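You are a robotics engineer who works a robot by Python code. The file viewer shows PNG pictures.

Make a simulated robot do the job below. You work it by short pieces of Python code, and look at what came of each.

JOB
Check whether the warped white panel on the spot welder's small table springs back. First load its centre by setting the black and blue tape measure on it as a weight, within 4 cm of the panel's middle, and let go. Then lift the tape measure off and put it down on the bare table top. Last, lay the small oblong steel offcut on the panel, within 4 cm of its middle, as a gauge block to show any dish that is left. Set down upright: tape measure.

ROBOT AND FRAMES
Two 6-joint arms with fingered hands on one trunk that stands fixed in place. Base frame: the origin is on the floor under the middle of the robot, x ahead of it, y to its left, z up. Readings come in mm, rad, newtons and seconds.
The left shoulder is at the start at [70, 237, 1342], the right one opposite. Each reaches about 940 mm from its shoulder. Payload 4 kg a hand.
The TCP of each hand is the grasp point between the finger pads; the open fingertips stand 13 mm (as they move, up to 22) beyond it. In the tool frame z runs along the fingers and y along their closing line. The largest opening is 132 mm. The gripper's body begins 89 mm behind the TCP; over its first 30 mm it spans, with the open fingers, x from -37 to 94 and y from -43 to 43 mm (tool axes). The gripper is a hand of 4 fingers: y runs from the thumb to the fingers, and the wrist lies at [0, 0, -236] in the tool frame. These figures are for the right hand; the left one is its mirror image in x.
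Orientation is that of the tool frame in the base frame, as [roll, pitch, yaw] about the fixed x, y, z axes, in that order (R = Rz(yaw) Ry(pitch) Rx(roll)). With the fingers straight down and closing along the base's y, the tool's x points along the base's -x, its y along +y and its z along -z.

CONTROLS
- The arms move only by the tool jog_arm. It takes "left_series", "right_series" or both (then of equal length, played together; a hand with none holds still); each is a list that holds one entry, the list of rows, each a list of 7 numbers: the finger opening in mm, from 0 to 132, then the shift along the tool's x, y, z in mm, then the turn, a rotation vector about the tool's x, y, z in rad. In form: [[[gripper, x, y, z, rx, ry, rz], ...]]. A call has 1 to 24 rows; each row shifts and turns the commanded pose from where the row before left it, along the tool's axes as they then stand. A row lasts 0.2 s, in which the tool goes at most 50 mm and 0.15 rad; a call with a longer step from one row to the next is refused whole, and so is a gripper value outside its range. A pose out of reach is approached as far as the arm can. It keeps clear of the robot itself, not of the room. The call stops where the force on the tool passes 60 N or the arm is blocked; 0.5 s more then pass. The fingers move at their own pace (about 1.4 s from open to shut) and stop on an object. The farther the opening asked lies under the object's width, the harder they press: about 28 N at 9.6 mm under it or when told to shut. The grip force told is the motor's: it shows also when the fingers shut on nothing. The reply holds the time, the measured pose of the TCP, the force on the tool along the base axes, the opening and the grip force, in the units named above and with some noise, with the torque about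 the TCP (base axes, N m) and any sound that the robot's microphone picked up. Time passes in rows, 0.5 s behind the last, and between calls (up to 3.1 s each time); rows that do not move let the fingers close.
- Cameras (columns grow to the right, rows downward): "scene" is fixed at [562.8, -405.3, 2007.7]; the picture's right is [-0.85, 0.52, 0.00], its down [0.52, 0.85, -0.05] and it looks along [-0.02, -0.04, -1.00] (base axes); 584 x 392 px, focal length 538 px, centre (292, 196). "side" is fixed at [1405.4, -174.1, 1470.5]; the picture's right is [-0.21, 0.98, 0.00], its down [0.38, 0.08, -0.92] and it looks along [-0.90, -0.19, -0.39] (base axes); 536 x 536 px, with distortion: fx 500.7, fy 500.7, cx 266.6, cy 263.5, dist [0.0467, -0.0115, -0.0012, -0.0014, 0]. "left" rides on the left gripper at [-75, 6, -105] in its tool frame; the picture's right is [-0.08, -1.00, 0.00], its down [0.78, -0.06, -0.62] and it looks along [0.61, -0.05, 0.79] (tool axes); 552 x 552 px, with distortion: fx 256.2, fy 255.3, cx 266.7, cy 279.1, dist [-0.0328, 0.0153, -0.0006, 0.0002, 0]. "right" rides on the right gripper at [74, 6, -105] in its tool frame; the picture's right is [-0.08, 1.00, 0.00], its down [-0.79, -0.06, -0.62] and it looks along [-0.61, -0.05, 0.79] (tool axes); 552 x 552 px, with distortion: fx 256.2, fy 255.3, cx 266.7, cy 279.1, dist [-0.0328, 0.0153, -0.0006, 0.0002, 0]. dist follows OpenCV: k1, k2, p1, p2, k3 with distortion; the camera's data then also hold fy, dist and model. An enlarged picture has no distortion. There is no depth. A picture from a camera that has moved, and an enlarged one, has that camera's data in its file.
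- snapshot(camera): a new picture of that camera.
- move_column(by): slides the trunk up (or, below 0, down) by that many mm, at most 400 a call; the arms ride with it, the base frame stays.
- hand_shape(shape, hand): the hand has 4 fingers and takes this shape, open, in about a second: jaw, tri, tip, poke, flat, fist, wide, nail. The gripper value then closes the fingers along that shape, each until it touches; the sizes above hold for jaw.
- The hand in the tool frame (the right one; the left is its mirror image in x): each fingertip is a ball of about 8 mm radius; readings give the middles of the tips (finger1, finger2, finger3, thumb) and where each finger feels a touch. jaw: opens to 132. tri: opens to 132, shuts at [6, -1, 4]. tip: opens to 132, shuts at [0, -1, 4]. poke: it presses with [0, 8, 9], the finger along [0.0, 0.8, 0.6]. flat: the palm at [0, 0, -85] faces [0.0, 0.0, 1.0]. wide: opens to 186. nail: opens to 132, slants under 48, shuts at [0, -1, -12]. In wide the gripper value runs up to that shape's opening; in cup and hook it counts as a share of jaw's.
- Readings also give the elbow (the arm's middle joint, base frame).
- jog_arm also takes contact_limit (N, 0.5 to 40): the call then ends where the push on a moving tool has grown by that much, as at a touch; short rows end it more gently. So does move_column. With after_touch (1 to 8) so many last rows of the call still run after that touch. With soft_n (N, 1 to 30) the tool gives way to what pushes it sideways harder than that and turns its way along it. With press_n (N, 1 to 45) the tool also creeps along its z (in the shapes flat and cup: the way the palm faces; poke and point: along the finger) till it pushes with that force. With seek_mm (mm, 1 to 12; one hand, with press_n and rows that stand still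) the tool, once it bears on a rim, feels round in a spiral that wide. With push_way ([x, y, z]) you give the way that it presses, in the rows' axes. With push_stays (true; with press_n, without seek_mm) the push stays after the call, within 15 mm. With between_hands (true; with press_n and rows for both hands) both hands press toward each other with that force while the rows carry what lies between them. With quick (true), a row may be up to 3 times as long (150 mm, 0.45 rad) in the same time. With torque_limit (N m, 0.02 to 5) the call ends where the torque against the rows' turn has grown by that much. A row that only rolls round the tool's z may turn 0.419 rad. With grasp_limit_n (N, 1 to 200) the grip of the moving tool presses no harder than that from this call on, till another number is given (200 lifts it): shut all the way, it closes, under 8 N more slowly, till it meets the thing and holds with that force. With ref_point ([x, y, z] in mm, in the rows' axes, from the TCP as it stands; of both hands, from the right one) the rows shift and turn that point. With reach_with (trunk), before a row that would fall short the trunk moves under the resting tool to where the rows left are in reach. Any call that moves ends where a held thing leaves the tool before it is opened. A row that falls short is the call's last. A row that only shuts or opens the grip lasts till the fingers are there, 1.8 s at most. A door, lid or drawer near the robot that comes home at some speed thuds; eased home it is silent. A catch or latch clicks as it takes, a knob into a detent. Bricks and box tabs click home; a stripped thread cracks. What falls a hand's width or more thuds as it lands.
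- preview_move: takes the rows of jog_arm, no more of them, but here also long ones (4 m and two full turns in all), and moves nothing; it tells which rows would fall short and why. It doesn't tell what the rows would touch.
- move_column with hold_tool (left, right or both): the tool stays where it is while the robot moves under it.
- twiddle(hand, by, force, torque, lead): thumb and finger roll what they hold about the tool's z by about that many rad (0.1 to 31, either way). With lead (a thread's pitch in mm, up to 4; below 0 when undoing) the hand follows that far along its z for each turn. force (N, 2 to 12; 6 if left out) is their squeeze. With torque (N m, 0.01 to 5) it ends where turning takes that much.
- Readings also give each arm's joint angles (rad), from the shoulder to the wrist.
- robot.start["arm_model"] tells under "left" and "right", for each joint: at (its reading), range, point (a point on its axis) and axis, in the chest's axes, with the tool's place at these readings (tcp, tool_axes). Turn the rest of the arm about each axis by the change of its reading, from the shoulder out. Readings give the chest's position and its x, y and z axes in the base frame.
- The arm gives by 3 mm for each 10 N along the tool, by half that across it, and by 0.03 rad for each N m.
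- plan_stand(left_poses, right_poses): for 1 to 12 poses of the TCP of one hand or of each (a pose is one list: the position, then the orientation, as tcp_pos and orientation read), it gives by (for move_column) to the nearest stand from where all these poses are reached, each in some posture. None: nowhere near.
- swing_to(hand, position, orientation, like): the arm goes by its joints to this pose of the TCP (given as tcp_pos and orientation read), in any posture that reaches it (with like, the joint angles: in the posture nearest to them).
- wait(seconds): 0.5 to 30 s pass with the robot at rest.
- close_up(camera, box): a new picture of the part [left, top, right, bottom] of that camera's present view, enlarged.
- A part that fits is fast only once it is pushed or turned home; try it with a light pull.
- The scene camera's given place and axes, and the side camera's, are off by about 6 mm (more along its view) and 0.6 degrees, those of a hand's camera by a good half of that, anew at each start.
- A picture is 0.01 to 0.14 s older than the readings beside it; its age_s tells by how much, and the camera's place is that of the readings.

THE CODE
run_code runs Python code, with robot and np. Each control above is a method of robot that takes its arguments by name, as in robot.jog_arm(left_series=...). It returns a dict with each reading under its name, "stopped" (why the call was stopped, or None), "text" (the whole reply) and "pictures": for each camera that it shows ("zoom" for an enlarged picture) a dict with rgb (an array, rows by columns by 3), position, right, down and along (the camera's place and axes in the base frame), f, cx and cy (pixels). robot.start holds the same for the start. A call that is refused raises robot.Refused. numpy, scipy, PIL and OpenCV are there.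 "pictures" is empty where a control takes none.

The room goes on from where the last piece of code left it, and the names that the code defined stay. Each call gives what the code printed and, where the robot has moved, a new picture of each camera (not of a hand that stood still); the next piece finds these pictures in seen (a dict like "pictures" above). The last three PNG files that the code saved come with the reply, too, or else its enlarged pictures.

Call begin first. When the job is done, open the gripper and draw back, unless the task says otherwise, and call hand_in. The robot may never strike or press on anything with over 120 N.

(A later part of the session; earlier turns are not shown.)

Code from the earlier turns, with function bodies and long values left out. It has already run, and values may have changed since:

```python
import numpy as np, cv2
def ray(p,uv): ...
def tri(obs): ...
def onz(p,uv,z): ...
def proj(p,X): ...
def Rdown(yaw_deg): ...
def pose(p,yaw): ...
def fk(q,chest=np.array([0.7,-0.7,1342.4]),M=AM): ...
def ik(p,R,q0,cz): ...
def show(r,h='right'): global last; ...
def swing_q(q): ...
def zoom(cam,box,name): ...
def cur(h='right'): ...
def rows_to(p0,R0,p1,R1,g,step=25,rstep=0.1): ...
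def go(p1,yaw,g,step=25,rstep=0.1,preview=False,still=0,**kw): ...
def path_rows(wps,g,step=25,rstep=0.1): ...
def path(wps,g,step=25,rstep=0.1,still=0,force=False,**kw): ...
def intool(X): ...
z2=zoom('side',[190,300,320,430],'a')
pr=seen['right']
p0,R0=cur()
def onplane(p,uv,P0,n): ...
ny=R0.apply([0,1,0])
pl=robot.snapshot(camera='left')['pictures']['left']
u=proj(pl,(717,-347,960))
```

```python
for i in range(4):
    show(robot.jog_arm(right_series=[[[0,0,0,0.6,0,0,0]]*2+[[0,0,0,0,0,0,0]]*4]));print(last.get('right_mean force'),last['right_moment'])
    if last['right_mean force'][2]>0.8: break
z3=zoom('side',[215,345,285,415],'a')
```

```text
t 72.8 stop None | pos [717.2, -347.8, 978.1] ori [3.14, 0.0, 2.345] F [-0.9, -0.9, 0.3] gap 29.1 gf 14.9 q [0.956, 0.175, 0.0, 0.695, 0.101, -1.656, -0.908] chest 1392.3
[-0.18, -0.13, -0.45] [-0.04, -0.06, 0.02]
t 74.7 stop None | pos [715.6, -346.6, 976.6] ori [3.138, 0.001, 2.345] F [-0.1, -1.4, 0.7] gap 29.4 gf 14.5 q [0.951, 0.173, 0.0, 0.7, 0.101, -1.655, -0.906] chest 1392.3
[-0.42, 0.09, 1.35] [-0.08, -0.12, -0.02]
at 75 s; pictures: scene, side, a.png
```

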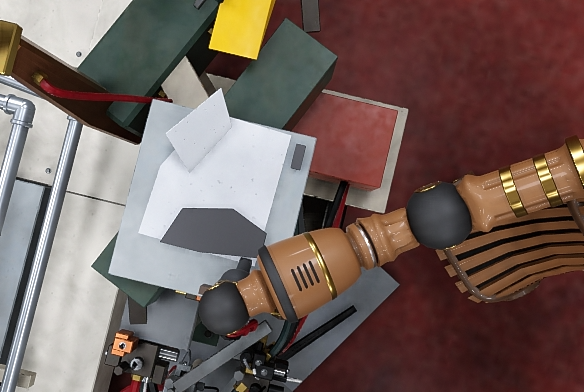

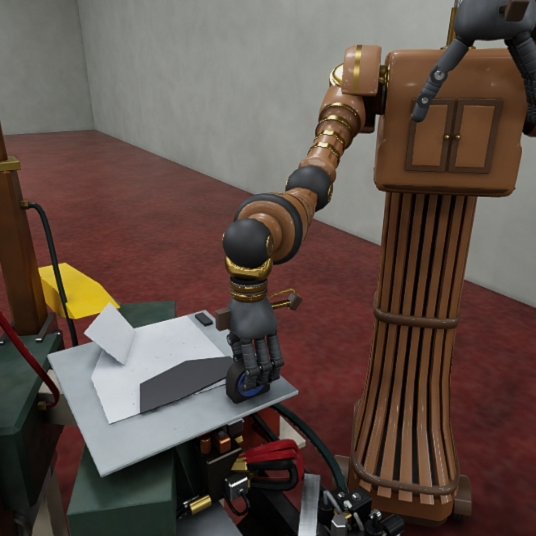

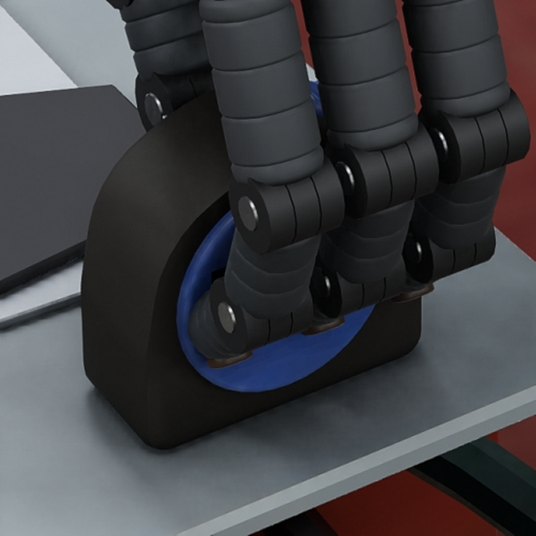

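```python
show(robot.jog_arm(right_series=[[[0,0,0,0,0,0,0]]*4],grasp_limit_n=4));print(last.get('right_mean force'),last['right_moment'])
show(robot.jog_arm(right_series=[[[35,0,0,0,0,0,0],[42,0,0,0,0,0,0],[66,0,0,0,0,0,0],[66,0,0,0,0,0,0]]]));print(last.get('right_mean force'),last.get('right_touch'))
show(robot.jog_arm(right_series=[[[66,0,0,-12,0,0,0]]*6]))
z3=zoom('side',[190,320,310,440],'a')
```

```text
t 75.8 stop None | pos [717.2, -347.4, 977.6] ori [3.14, 0.0, 2.345] F [0.1, -1.3, 0.1] gap 28.2 gf 3.6 q [0.958, 0.173, 0.0, 0.691, 0.099, -1.655, -0.908] chest 1392.3
[-0.01, -0.14, 0.79] [-0.06, -0.03, -0.01]
t 78.4 stop None | pos [716.8, -346.5, 974.7] ori [3.14, -0.002, 2.345] F [-0.2, -0.1, 0.5] gap 65.5 gf 0.0 q [0.956, 0.173, 0.0, 0.688, 0.101, -1.651, -0.908] chest 1392.4
[-0.07, 0.13, 0.25] None
t 80.1 stop None | pos [715.0, -346.2, 1047.0] ori [3.14, -0.003, 2.347] F [-0.7, -0.5, 0.0] gap 65.6 gf 0.0 q [0.986, 0.18, 0.0, 0.845, 0.105, -1.834, -0.899] chest 1394.0
at 80 s; pictures: scene, right, side, a.png
```

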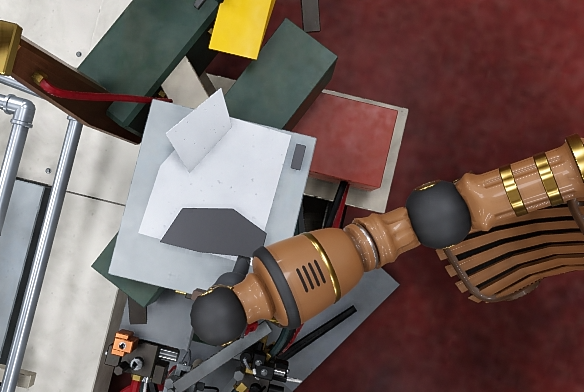

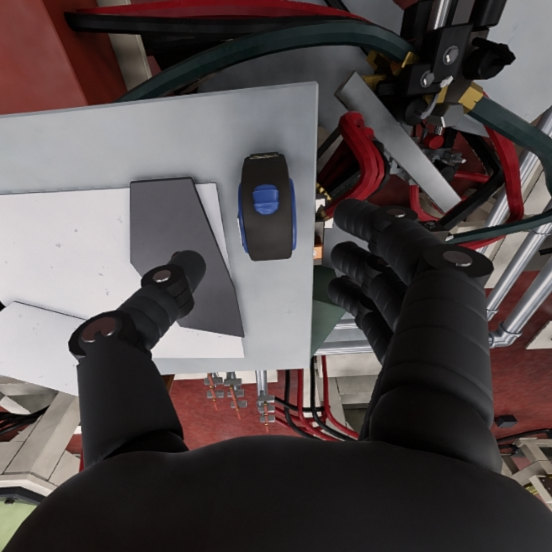

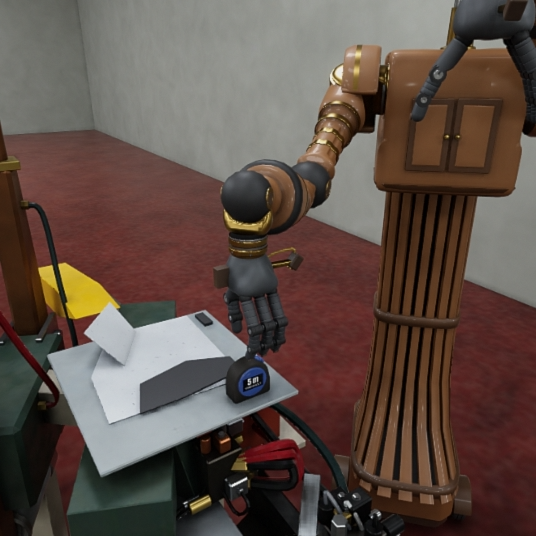

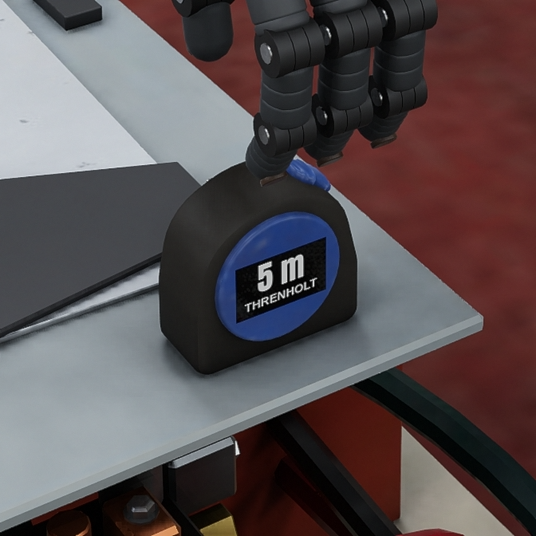

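```python
path([((640,-470,1045),0),((491,-506.5,1010),45)],66,step=25,rstep=0.12)
r=show(robot.hand_shape(shape='nail',hand='right'));print(r['right_fingertips'])
r=show(robot.jog_arm(right_series=[[[30,0,0,0,0,0,0]]*2],grasp_limit_n=5));print(r['right_fingertips'])
z3=zoom('side',[150,220,260,335],'a')
```

```text
t 83.4 stop None | pos [493.1, -506.8, 1011.0] ori [-3.139, 0.001, -2.357] F [0.8, -0.9, -0.1] gap 65.6 gf 0.0 q [0.246, 0.836, 0.0, 1.646, 0.85, -1.864, -2.297] chest 1394.1
t 84.3 stop None | pos [493.2, -507.1, 1011.2] ori [-3.139, 0.003, -2.36] F [-0.6, 0.0, -0.4] gap 130.7 gf 0.1 q [0.246, 0.836, 0.0, 1.644, 0.852, -1.864, -2.297] chest 1393.8
[[22.7, 99.9, -10.1], [0.0, 72.7, 6.3], [-23.1, 99.5, -9.0], [-0.1, -73.5, 3.9]]
t 87.0 stop None | pos [493.4, -506.5, 1010.9] ori [-3.139, 0.003, -2.36] F [0.4, -0.8, -0.5] gap 31.5 gf 0.1 q [0.246, 0.838, 0.0, 1.646, 0.853, -1.864, -2.295] chest 1393.7
[[23.0, 103.0, -11.4], [-0.1, 23.4, -11.0], [-23.8, 100.2, -10.5], [0.2, -25.1, -11.8]]
at 87 s; pictures: scene, right, side, a.png
```

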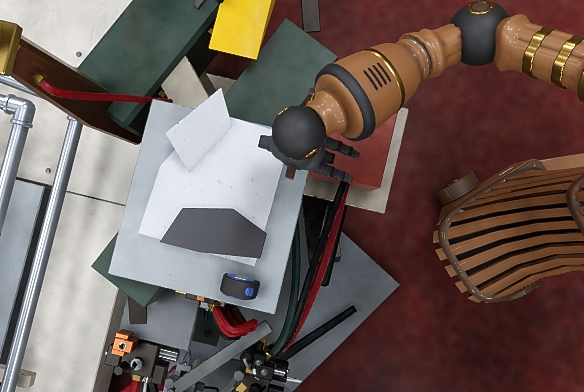

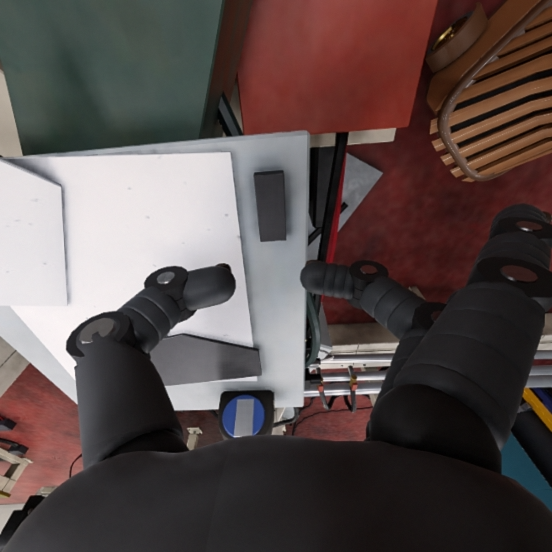

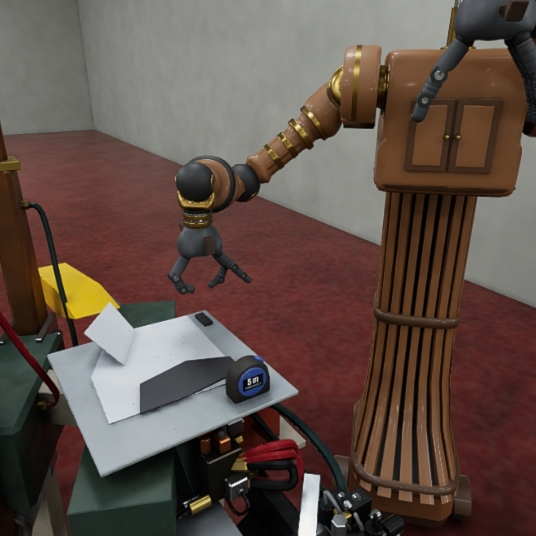

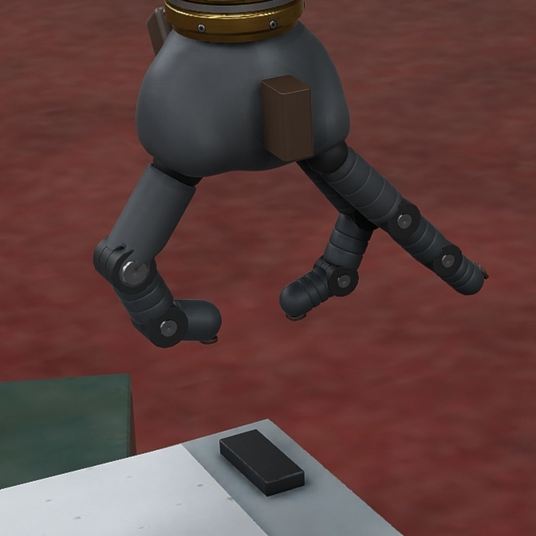

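```python
pr=seen['right'];p0,R0=cur();nx=R0.apply([1,0,0])
for nm,uv in (('th joint',(167,277)),('f joint',(369,269))):
    print(nm,[intool(onplane(pr,uv,p0+nx*xx,nx)) for xx in (7,9,11)])
for nm,uv,xx in (('th joint',(168,328),-9),('f joint',(344,282),-9),('th tip',(202,320),0),('f tip',(297,298),0),('th nail',(212,342),0),('f nail',(293,318),0),('th knuckle low',(165,347),0)):
    print(nm,intool(onplane(z3,uv,p0+nx*xx,nx)))
print('offcut',[intool(onz(pr,uv,939)) for uv in ((254,175),(284,173),(286,239),(261,241))])
z4=zoom('side',[165,265,235,335],'a')
z5=zoom('right',[140,150,400,330],'b')
z6=zoom('side',[185,300,225,340],'c')
```

```text
th joint [array([  7. , -46. , -10.8]), array([  9. , -44.5, -13.6]), array([ 11. , -43. , -16.3])]
f joint [array([  7. ,  45.1, -14.2]), array([  9. ,  43.9, -16.9]), array([ 11. ,  42.7, -19.5])]
th joint [ -9.  -48.9 -12.5]
f joint [ -9.   38.5 -13.4]
th tip [ -0.  -28.8  -7.7]
f tip [-0.  18.7 -6.7]
th nail [ -0.  -24.6   4.4]
f nail [-0.  16.2  2.8]
th knuckle low [ -0.  -47.3   0.9]
offcut [array([26.3, -6.6, 71.8]), array([26.1, 13.3, 71.8]), array([-23.8,  13.1,  71.9]), array([-24.1,  -6.5,  72. ])]
at 87 s; pictures: a.png, b.png, c.png
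```

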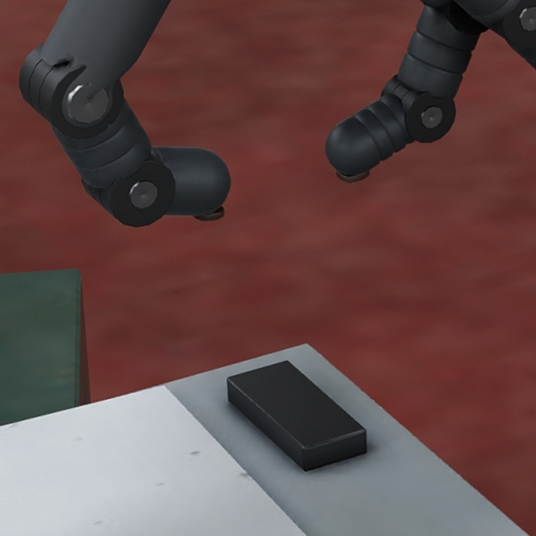

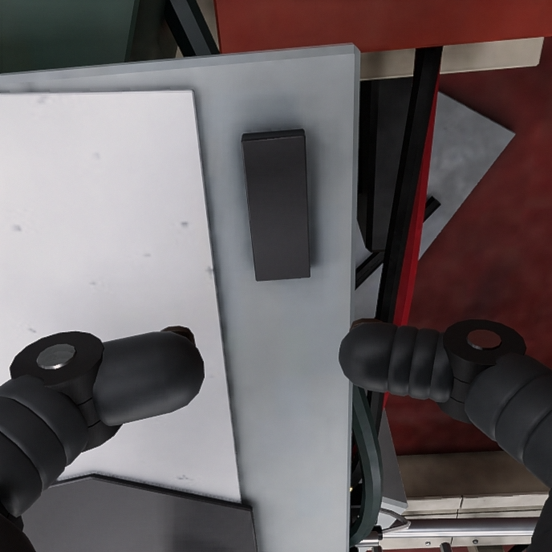

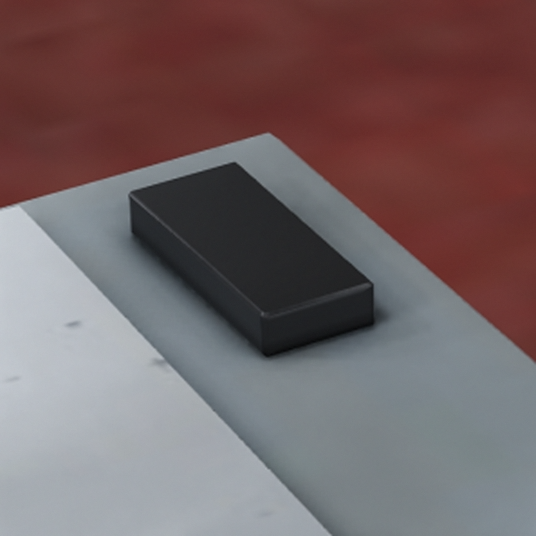

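```python
show(robot.jog_arm(right_series=[[[30,1/6,4.5/6,10.5,0,0,0]]*6],contact_limit=4))
pr=robot.snapshot(camera='right')['pictures']['right']
z5=zoom('right',[160,150,380,370],'b')
z4=zoom('side',[165,280,245,350],'a')
print(last['right_fingertips'])
```

```text
t 90.6 stop None | pos [488.7, -503.4, 946.8] ori [-3.139, 0.003, -2.36] F [-0.2, -0.5, 0.4] gap 31.5 gf 0.0 q [0.182, 0.759, 0.0, 1.573, 0.761, -1.752, -2.353] chest 1393.8
[[23.0, 103.0, -11.4], [-0.1, 23.4, -11.0], [-23.8, 100.2, -10.5], [0.2, -25.1, -11.8]]
at 91 s; pictures: scene, right, side, b.png, a.png
```

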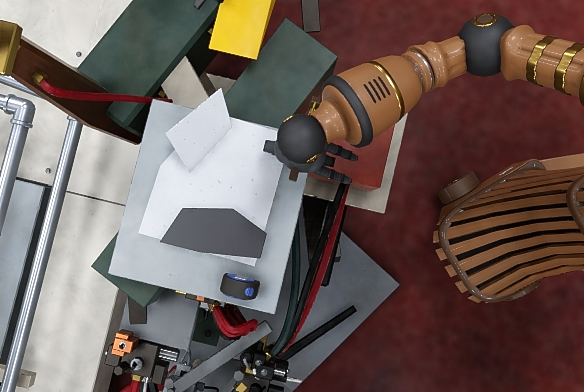

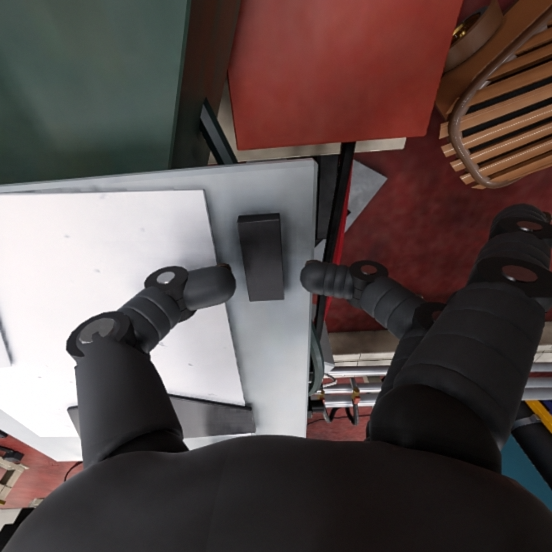

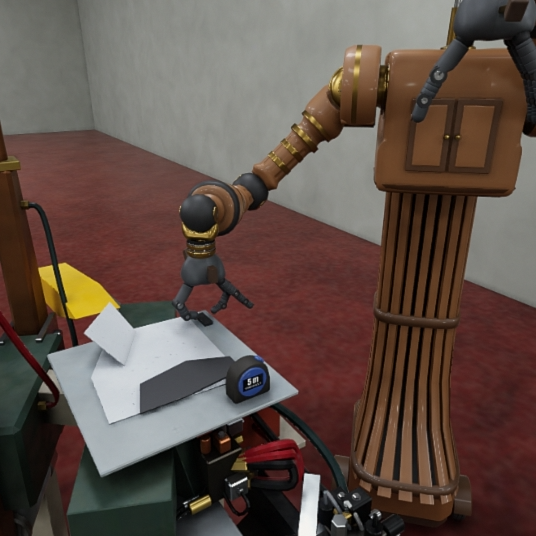

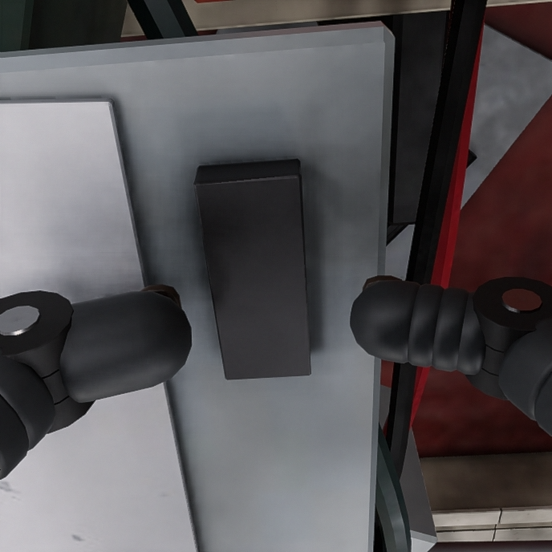

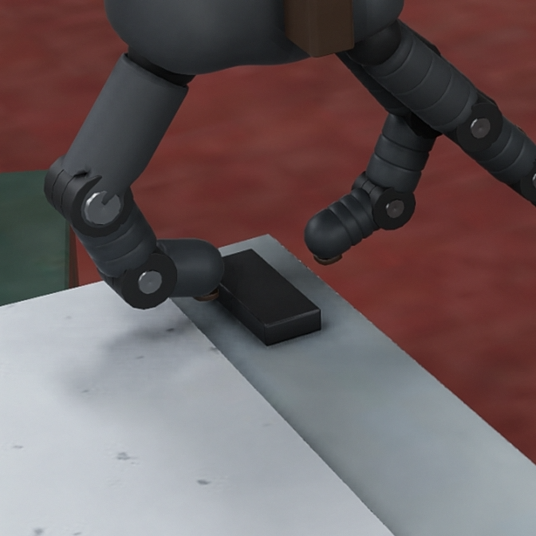

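```python
c=np.array([intool(onz(z5,uv,939)) for uv in ((195,183),(301,176),(311,375),(225,380))]);print(c,c.mean(0))
print('panel edge',[intool(onz(z5,uv,934)) for uv in ((110,101),(140,280))],'table edge',intool(onz(z5,(380,250),931)))
m=c.mean(0)
dx=float(np.clip(m[0],-4,4));dy=float(np.clip(m[1]+0.85+1.0,-3,3));print(dx,dy)
show(robot.jog_arm(right_series=[[[28,dx,dy,3,0,0,0],[28,0,0,0,0,0,0]]]))
show(robot.jog_arm(right_series=[[[28,0,0,1.5,0,0,0]]*12],contact_limit=2))
print(last.get('right_touch'),last['right_moment'],last['right_fingertips'])
z5=zoom('right',[160,150,380,370],'b')
z4=zoom('side',[165,280,245,350],'a')
```

```text
[[ 24.7 -14.1   7.8]
 [ 24.6   6.1   7.7]
 [-26.5   6.2   7.9]
 [-26.6 -14.4   7.9]] [-0.95  -4.05   7.825]
panel edge [array([ 39.7, -28. ,  12.8]), array([  0.3, -30.4,  12.9])] table edge [ 2.2 22.7 15.7]
-0.9500000000000011 -2.1999999999999997
t 91.5 stop None | pos [490.5, -504.9, 943.9] ori [-3.141, 0.0, -2.358] F [-0.4, -0.1, 0.2] gap 27.2 gf 0.1 q [0.192, 0.75, 0.0, 1.555, 0.749, -1.749, -2.365] chest 1393.8
t 93.3 stop stopped in row 7 (right hand): the force on the tool changed by as much as was asked; the commanded pose now lies on the row's line, as far along as the tool got | pos [491.5, -504.5, 937.8] ori [-3.14, 0.002, -2.36] F [0.8, 0.8, 1.0] gap 27.9 gf 0.0 q [0.188, 0.74, 0.0, 1.546, 0.737, -1.738, -2.37] chest 1393.7
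[None, None, None, [-0.8, -24.7, -3.0]] [-0.05, -0.03, -0.02] [[23.4, 100.6, -10.0], [-0.7, 21.5, -10.4], [-22.7, 102.5, -11.4], [0.0, -24.2, -13.0]]
at 93 s; pictures: scene, right, side, b.png, a.png
```

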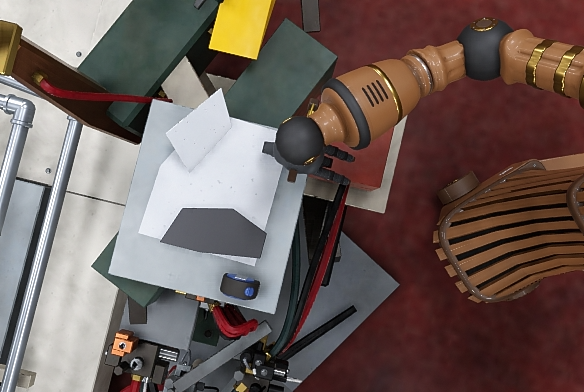

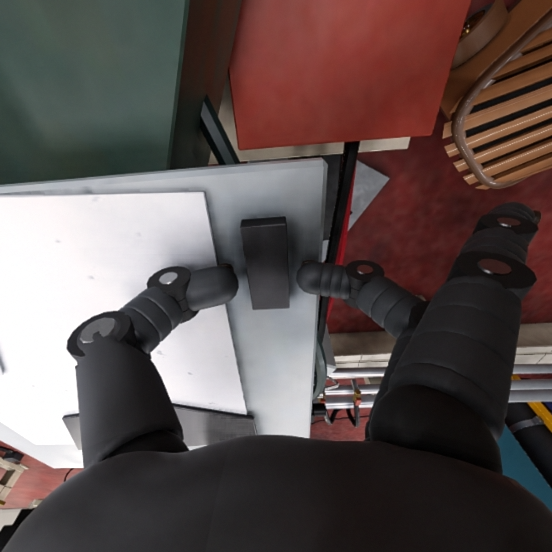

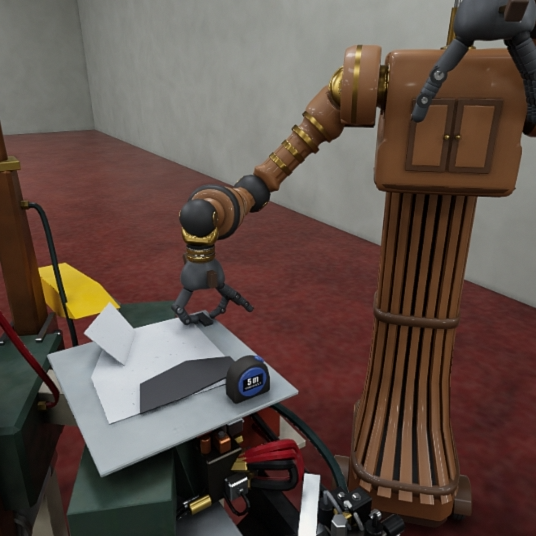

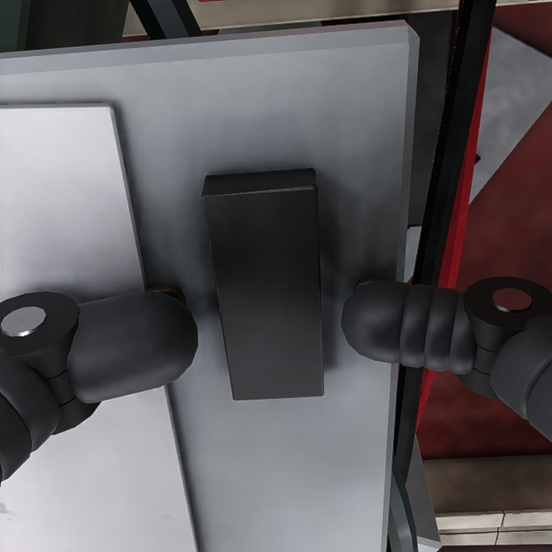

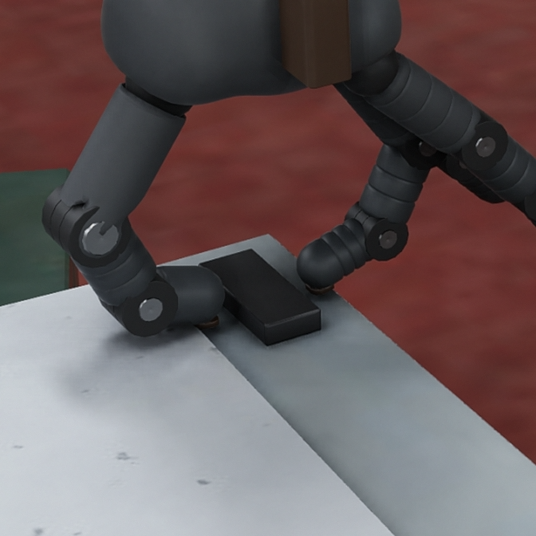

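```python
for zz in (941,944):
    c=np.array([intool(onz(z5,uv,zz)) for uv in ((202,195),(316,187),(324,395),(233,400))]);print(c,c.mean(0))
    print('panel edge',[intool(onz(z5,uv,zz-4)) for uv in ((112,105),(144,285))])
show(robot.jog_arm(right_series=[[[28,0,0,-2.5,0,0,0],[24,1.0,1.5,0,0,0,0],[24,0,0,0,0,0,0]]]));print(last.get('right_touch'),last['right_fingertips'])
show(robot.jog_arm(right_series=[[[24,0,0,1.0,0,0,0]]*12],contact_limit=2))
print(last.get('right_touch'),last['right_moment'],last['right_fingertips'])
z5=zoom('right',[160,150,380,370],'b')
z4=zoom('side',[165,280,245,350],'a')
```

```text
[[ 25.9 -11.6  -3.2]
 [ 25.9   8.4  -3.3]
 [-24.9   8.7  -3.2]
 [-24.9 -11.8  -3.1]] [ 0.5   -1.575 -3.2  ]
panel edge [array([ 41.3, -24.9,   0.8]), array([  5. , -26.7,   0.8])]
[[ 27.4 -11.1  -6.2]
 [ 27.4   8.3  -6.3]
 [-21.9   8.6  -6.2]
 [-21.9 -11.3  -6.1]] [ 2.75  -1.375 -6.2  ]
panel edge [array([ 42.3, -24.1,  -2.2]), array([  7. , -25.8,  -2.2])]
t 94.7 stop None | pos [487.0, -504.6, 941.0] ori [-3.14, 0.004, -2.362] F [0.4, -0.2, -1.0] gap 23.2 gf 0.0 q [0.183, 0.747, 0.0, 1.559, 0.747, -1.742, -2.361] chest 1392.9
None [[21.8, 98.5, -7.5], [0.3, 19.3, -10.7], [-22.5, 101.7, -9.9], [-0.4, -21.5, -13.2]]
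t 96.4 stop stopped in row 6 (right hand): the force on the tool changed by as much as was asked; the commanded pose now lies on the row's line, as far along as the tool got | pos [489.4, -505.0, 936.3] ori [-3.138, 0.002, -2.36] F [0.5, 1.0, 0.7] gap 23.1 gf 0.2 q [0.182, 0.744, 0.0, 1.552, 0.74, -1.733, -2.367] chest 1393.1
[None, None, None, [0.4, -26.0, -4.7]] [-0.05, -0.04, -0.01] [[21.8, 98.5, -7.5], [0.3, 19.3, -10.7], [-22.5, 101.7, -9.9], [-0.2, -20.7, -13.3]]
at 96 s; pictures: scene, right, side, b.png, a.png
```

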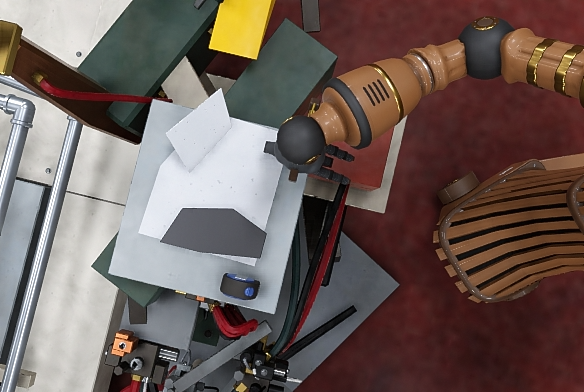

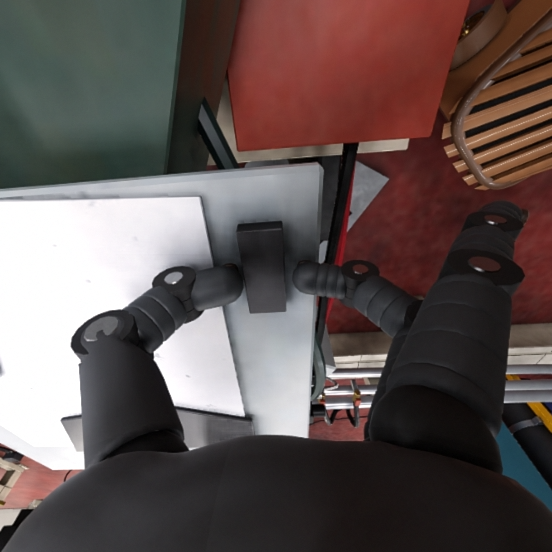

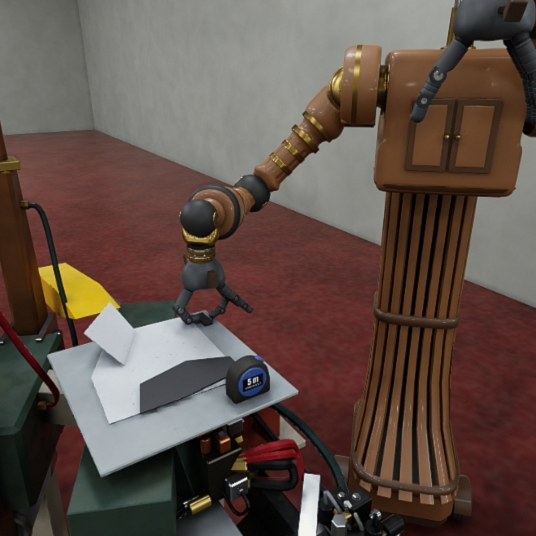

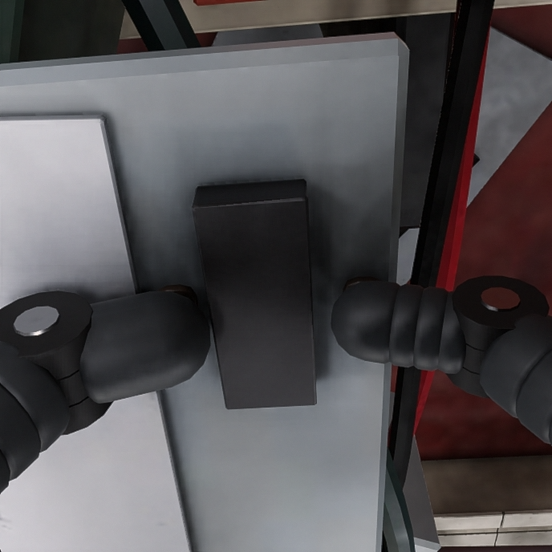

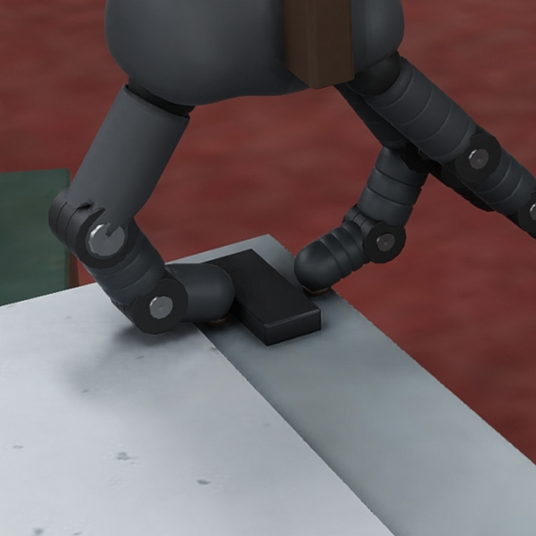

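```python
show(robot.jog_arm(right_series=[[[24,0,0,-10,0,0,0]]*5]))
r=show(robot.hand_shape(shape='tip',hand='right'));print(r['right_fingertips'])
r=show(robot.jog_arm(right_series=[[[26,0,0,0,0,0,0]]*2]));print(r['right_fingertips'])
z5=zoom('right',[160,150,380,370],'b')
z4=zoom('side',[165,265,245,345],'a')
```

```text
t 98.5 stop None | pos [489.8, -504.9, 985.1] ori [-3.14, 0.002, -2.36] F [0.6, 0.0, -1.0] gap 23.2 gf 0.0 q [0.208, 0.813, 0.0, 1.632, 0.824, -1.817, -2.307] chest 1393.1
t 99.4 stop None | pos [489.9, -504.9, 984.9] ori [-3.14, 0.002, -2.36] F [-0.5, -0.7, 0.1] gap 124.8 gf 0.0 q [0.208, 0.813, 0.0, 1.632, 0.824, -1.817, -2.307] chest 1393.1
[[23.4, 102.5, -12.6], [-0.2, 72.8, 5.9], [-22.5, 101.7, -9.9], [-0.5, -70.5, 5.2]]
t 103.4 stop None | pos [489.4, -504.8, 985.2] ori [-3.14, 0.002, -2.36] F [0.1, -0.8, -0.3] gap 24.2 gf 0.1 q [0.204, 0.815, 0.0, 1.628, 0.826, -1.813, -2.309] chest 1393.1
[[23.5, 99.5, -9.1], [-0.1, 20.2, 5.0], [-22.0, 102.9, -12.3], [0.2, -22.8, 4.0]]
at 103 s; pictures: scene, right, side, b.png, a.png
```

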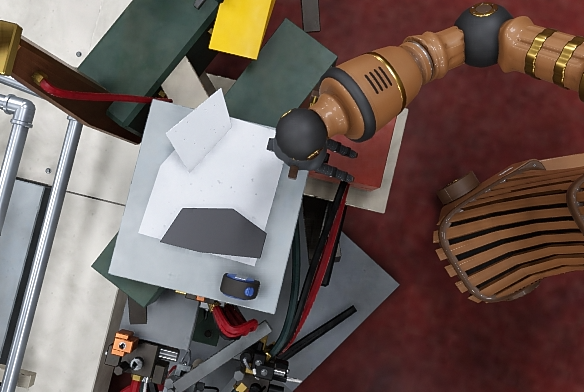

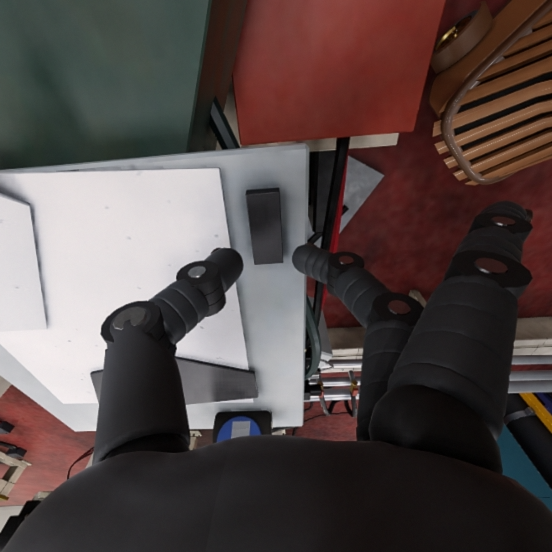

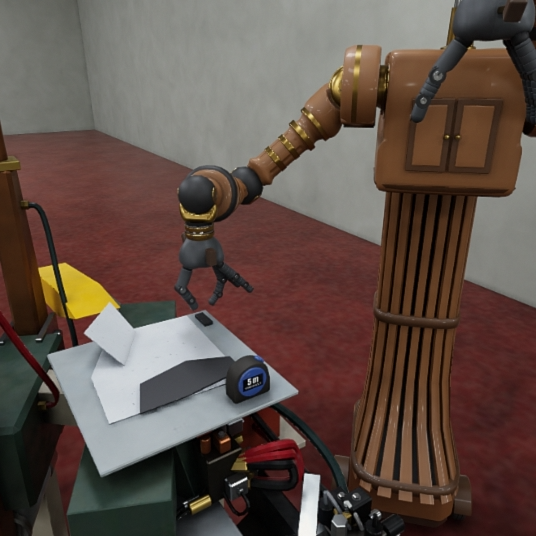

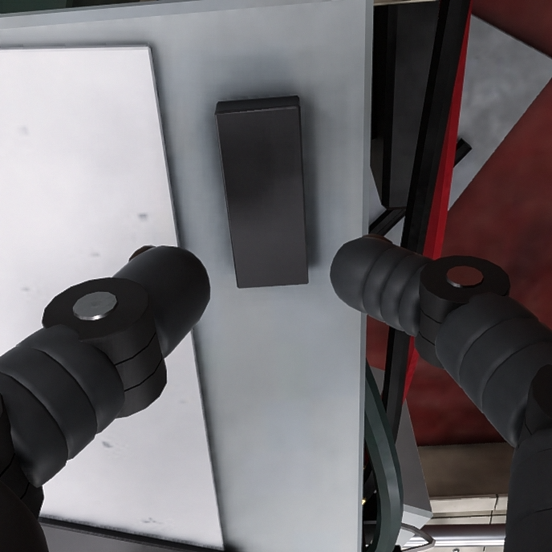

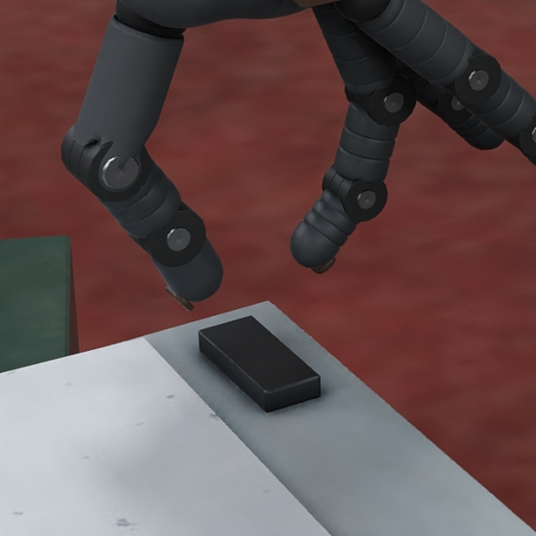

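```python
W=np.array([onz(z5,uv,944) for uv in ((216,114),(300,108),(307,284),(237,288))]);print(W,W.mean(0),np.degrees(np.arctan2(*(W[2]+W[3]-W[0]-W[1])[1::-1])))
OC=W.mean(0)
path([((OC[0],OC[1],985),-45)],60,step=20,rstep=0.14,still=1)
print(last['right_fingertips'])
z5=zoom('right',[130,120,410,400],'b')
z4=zoom('side',[165,265,245,345],'a')
```

```text
[[ 480.4 -530.7  944. ]
 [ 466.7 -516.8  944. ]
 [ 502.  -482.2  944. ]
 [ 515.7 -496.2  944. ]] [ 491.2   -506.475  944.   ] 44.3848219993016
t 107.2 stop None | pos [491.9, -506.2, 986.2] ori [-3.141, -0.003, 2.358] F [-0.2, 1.0, 0.1] gap 59.2 gf 0.2 q [0.223, 0.803, 0.0, 1.616, 0.813, -1.829, -0.754] chest 1393.1
[[23.1, 103.3, -11.6], [0.9, 38.4, 5.1], [-22.0, 102.9, -12.3], [0.3, -39.0, 4.1]]
at 107 s; pictures: scene, right, side, b.png, a.png
```

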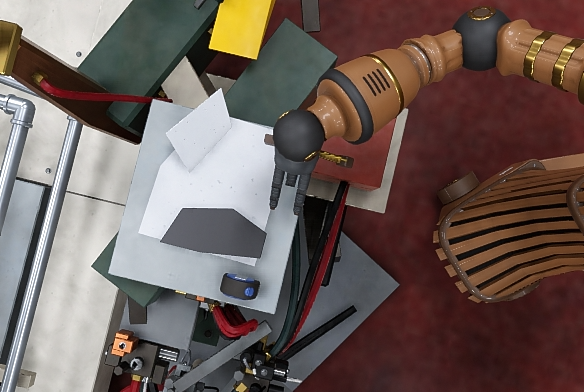

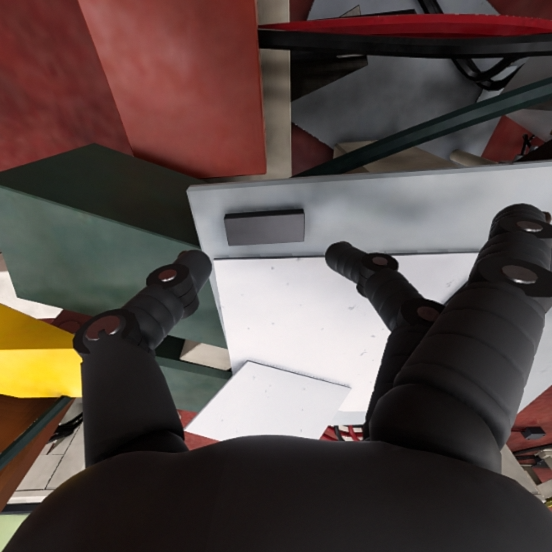

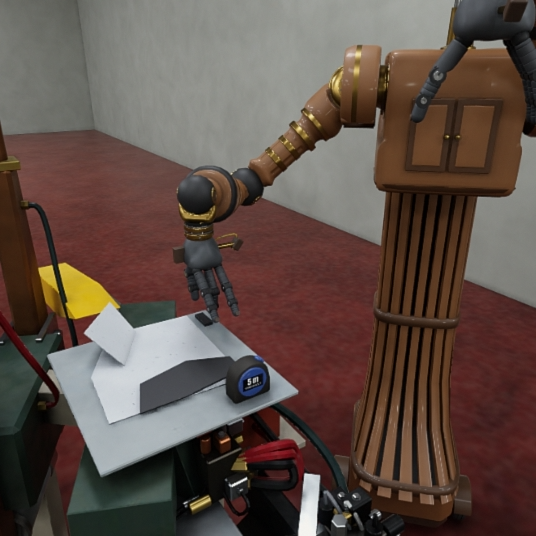

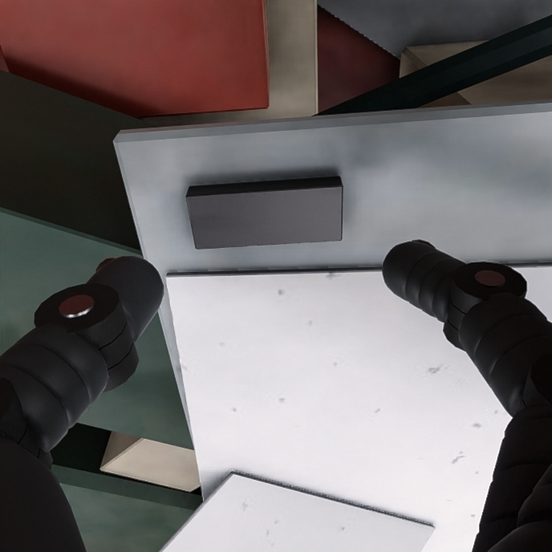

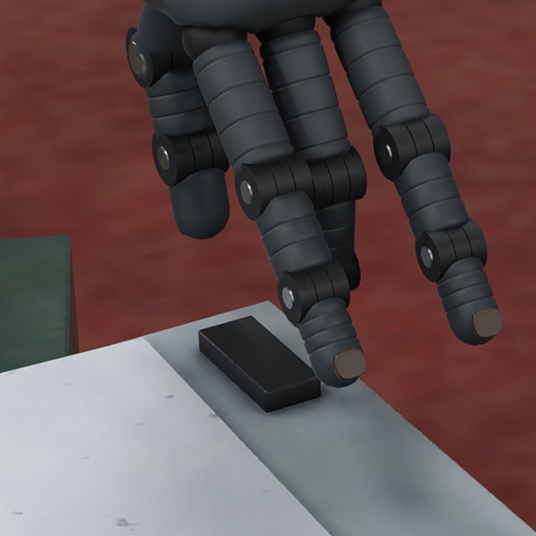

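```python
for zz in (940,944):
    W2=np.array([onz(z5,uv,zz) for uv in ((187,196),(343,187),(341,240),(196,249))]);print(zz,W2.mean(0),intool(W2.mean(0)))
W2=np.array([onz(z5,uv,944) for uv in ((187,196),(343,187),(341,240),(196,249))])
m=intool((W2.mean(0)+OC)/2);print(m)
show(robot.jog_arm(right_series=[[[58,float(m[0])/3,float(m[1]+0.6)/3,9,0,0,0]]*3+[[58,0,0,0,0,0,0]]]))
show(robot.jog_arm(right_series=[[[58,0,0,1.0,0,0,0]]*18],contact_limit=2))
print(last.get('right_touch'),last['right_moment'],last['right_fingertips'])
z5=zoom('right',[130,120,410,400],'b')
z4=zoom('side',[165,275,245,355],'a')
```

```text
940 [ 492.45  -509.975  940.   ] [-3.2 -2.3 46.2]
944 [ 491.15 -508.4   944.  ] [-1.1 -2.1 42.2]
[-0.5 -1.4 42.2]
t 108.5 stop None | pos [491.1, -506.3, 958.6] ori [-3.141, -0.005, 2.357] F [-0.8, -0.3, 0.2] gap 58.1 gf 0.1 q [0.204, 0.771, 0.0, 1.574, 0.775, -1.78, -0.784] chest 1393.1
t 110.7 stop stopped in row 9 (right hand): the force on the tool changed by as much as was asked; the commanded pose now lies on the row's line, as far along as the tool got | pos [492.1, -505.6, 952.5] ori [3.141, -0.004, 2.361] F [-0.1, 1.1, 1.6] gap 57.6 gf 0.0 q [0.201, 0.761, 0.0, 1.562, 0.763, -1.768, -0.794] chest 1393.1
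[None, [-2.3, 36.8, 15.6], None, None] [0.03, -0.05, 0.03] [[23.1, 103.3, -11.6], [-0.1, 37.0, 5.6], [-22.0, 102.9, -12.3], [0.3, -39.0, 4.1]]
at 111 s; pictures: scene, right, side, b.png, a.png
```

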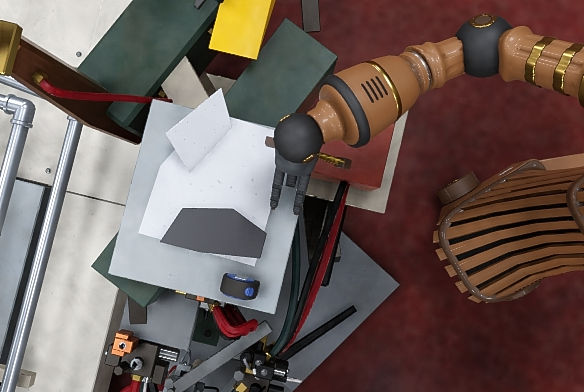

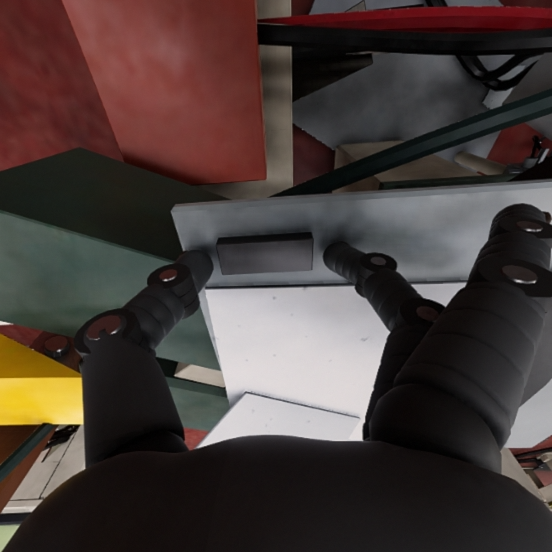

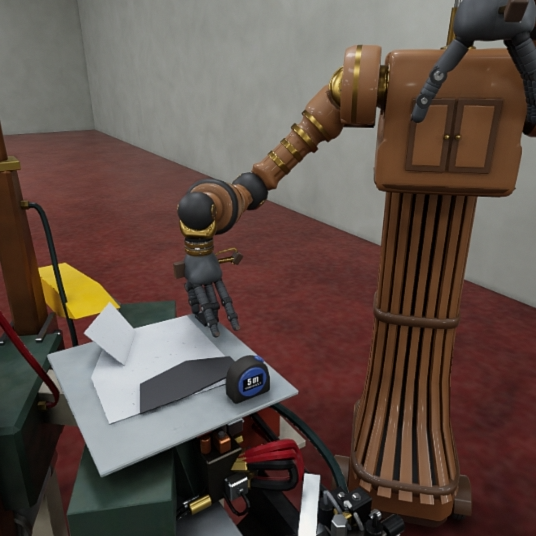

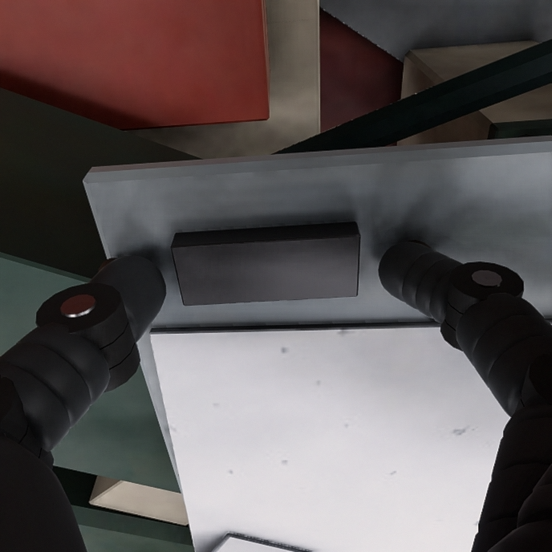

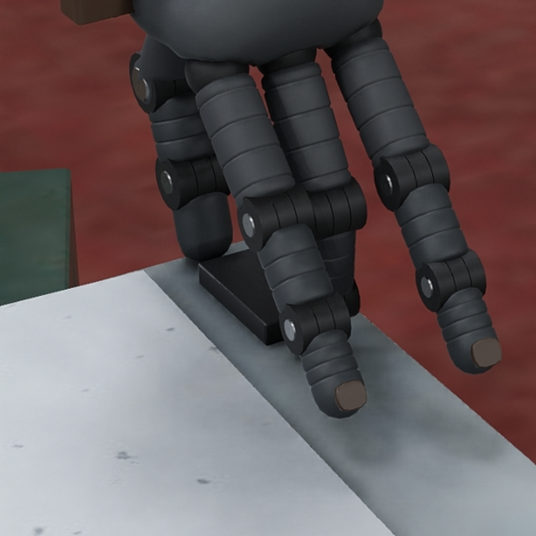

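```python
show(robot.jog_arm(right_series=[[[58,0,0,0,0,0,0]]*6],press_n=4));print(last.get('right_touch'),last['right_fingertips'],last.get('right_mean force'))
show(robot.jog_arm(right_series=[[[0,0,0,0,0,0,0]]*5],press_n=3,grasp_limit_n=6));print(last.get('right_touch'),last['right_fingertips'],last.get('right_mean force'))
z5=zoom('right',[170,170,370,370],'b')
z4=zoom('side',[175,290,235,350],'a')
```

```text
t 112.2 stop None | pos [492.5, -506.9, 951.7] ori [-3.141, -0.004, 2.362] F [-0.9, 0.1, 4.0] gap 56.9 gf 0.0 q [0.206, 0.754, 0.0, 1.557, 0.754, -1.77, -0.799] chest 1393.1
[None, [-0.5, 35.9, 13.7], None, None] [[23.1, 103.3, -11.6], [-0.3, 36.6, 4.6], [-22.0, 102.9, -12.3], [0.3, -39.0, 4.1]] [-0.79, -0.01, 3.46]
t 115.0 stop None | pos [490.7, -506.5, 952.4] ori [-3.141, -0.004, 2.361] F [-1.1, 0.0, 3.7] gap 44.7 gf 5.8 q [0.201, 0.759, 0.0, 1.56, 0.759, -1.768, -0.794] chest 1393.1
[None, [-0.4, 26.3, 8.3], None, [0.1, -24.7, 6.6]] [[23.5, 77.1, 3.9], [-0.2, 31.8, 4.8], [-23.4, 78.1, 3.3], [0.1, -32.0, 4.9]] [0.05, 0.33, 2.74]
at 115 s; pictures: scene, right, side, b.png, a.png
```

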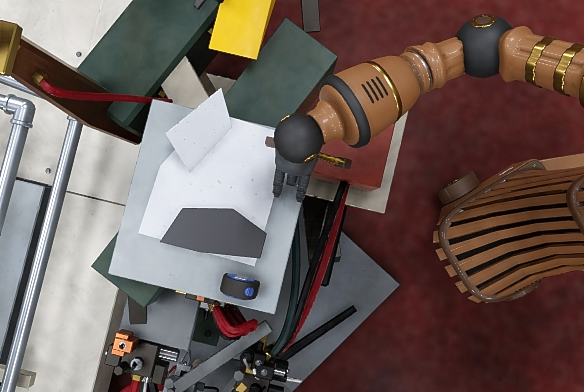

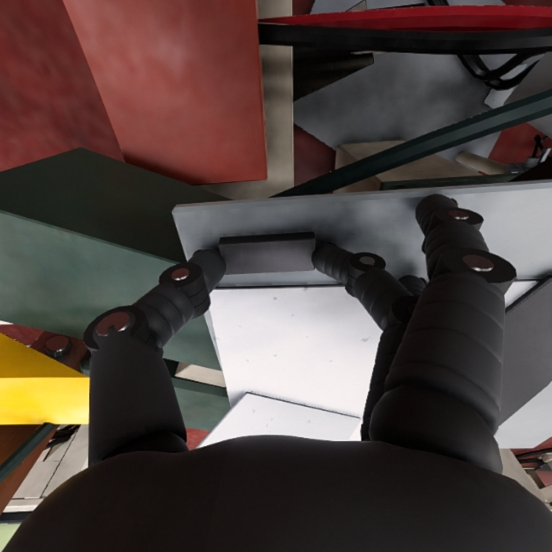

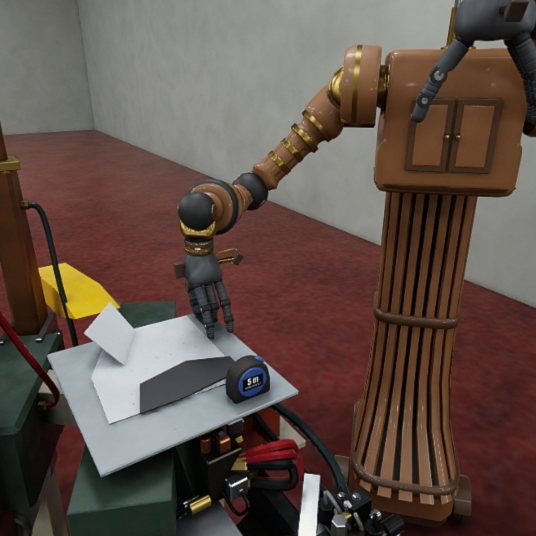

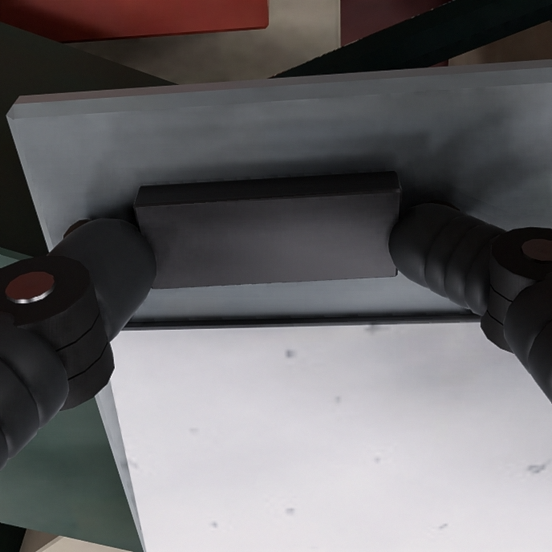

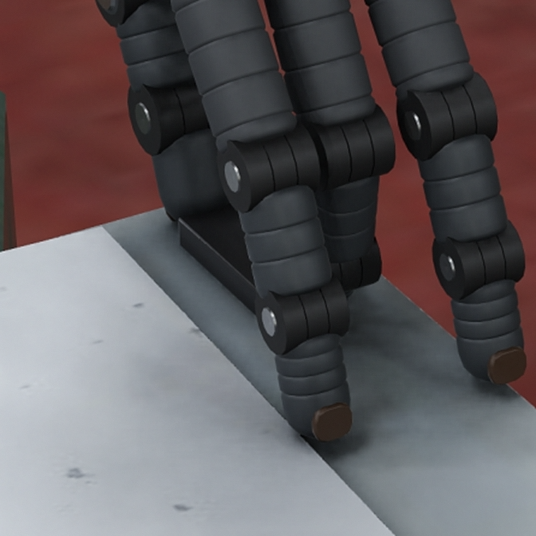

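```python
show(robot.jog_arm(right_series=[[[0,0,0,-4,0,0,0]]*4+[[0,0,0,0,0,0,0]]*3]));print(last.get('right_touch'),last['right_fingertips'],last.get('right_mean force'))
z5=zoom('right',[170,170,370,370],'b')
z4=zoom('side',[175,285,235,345],'a')
```

```text
t 116.3 stop stopped in row 5 (right hand): the held thing left the tool; the commanded pose is now the measured one | pos [491.7, -507.2, 962.4] ori [-3.141, -0.006, 2.361] F [0.6, 0.1, -1.0] gap 20.0 gf 0.0 q [0.209, 0.775, 0.0, 1.576, 0.777, -1.787, -0.784] chest 1393.1
None [[23.1, 101.9, -11.2], [-0.4, 17.6, 5.4], [-22.9, 101.8, -11.0], [-0.3, -20.2, 3.8]] None
at 117 s; pictures: scene, right, side, b.png, a.png
```

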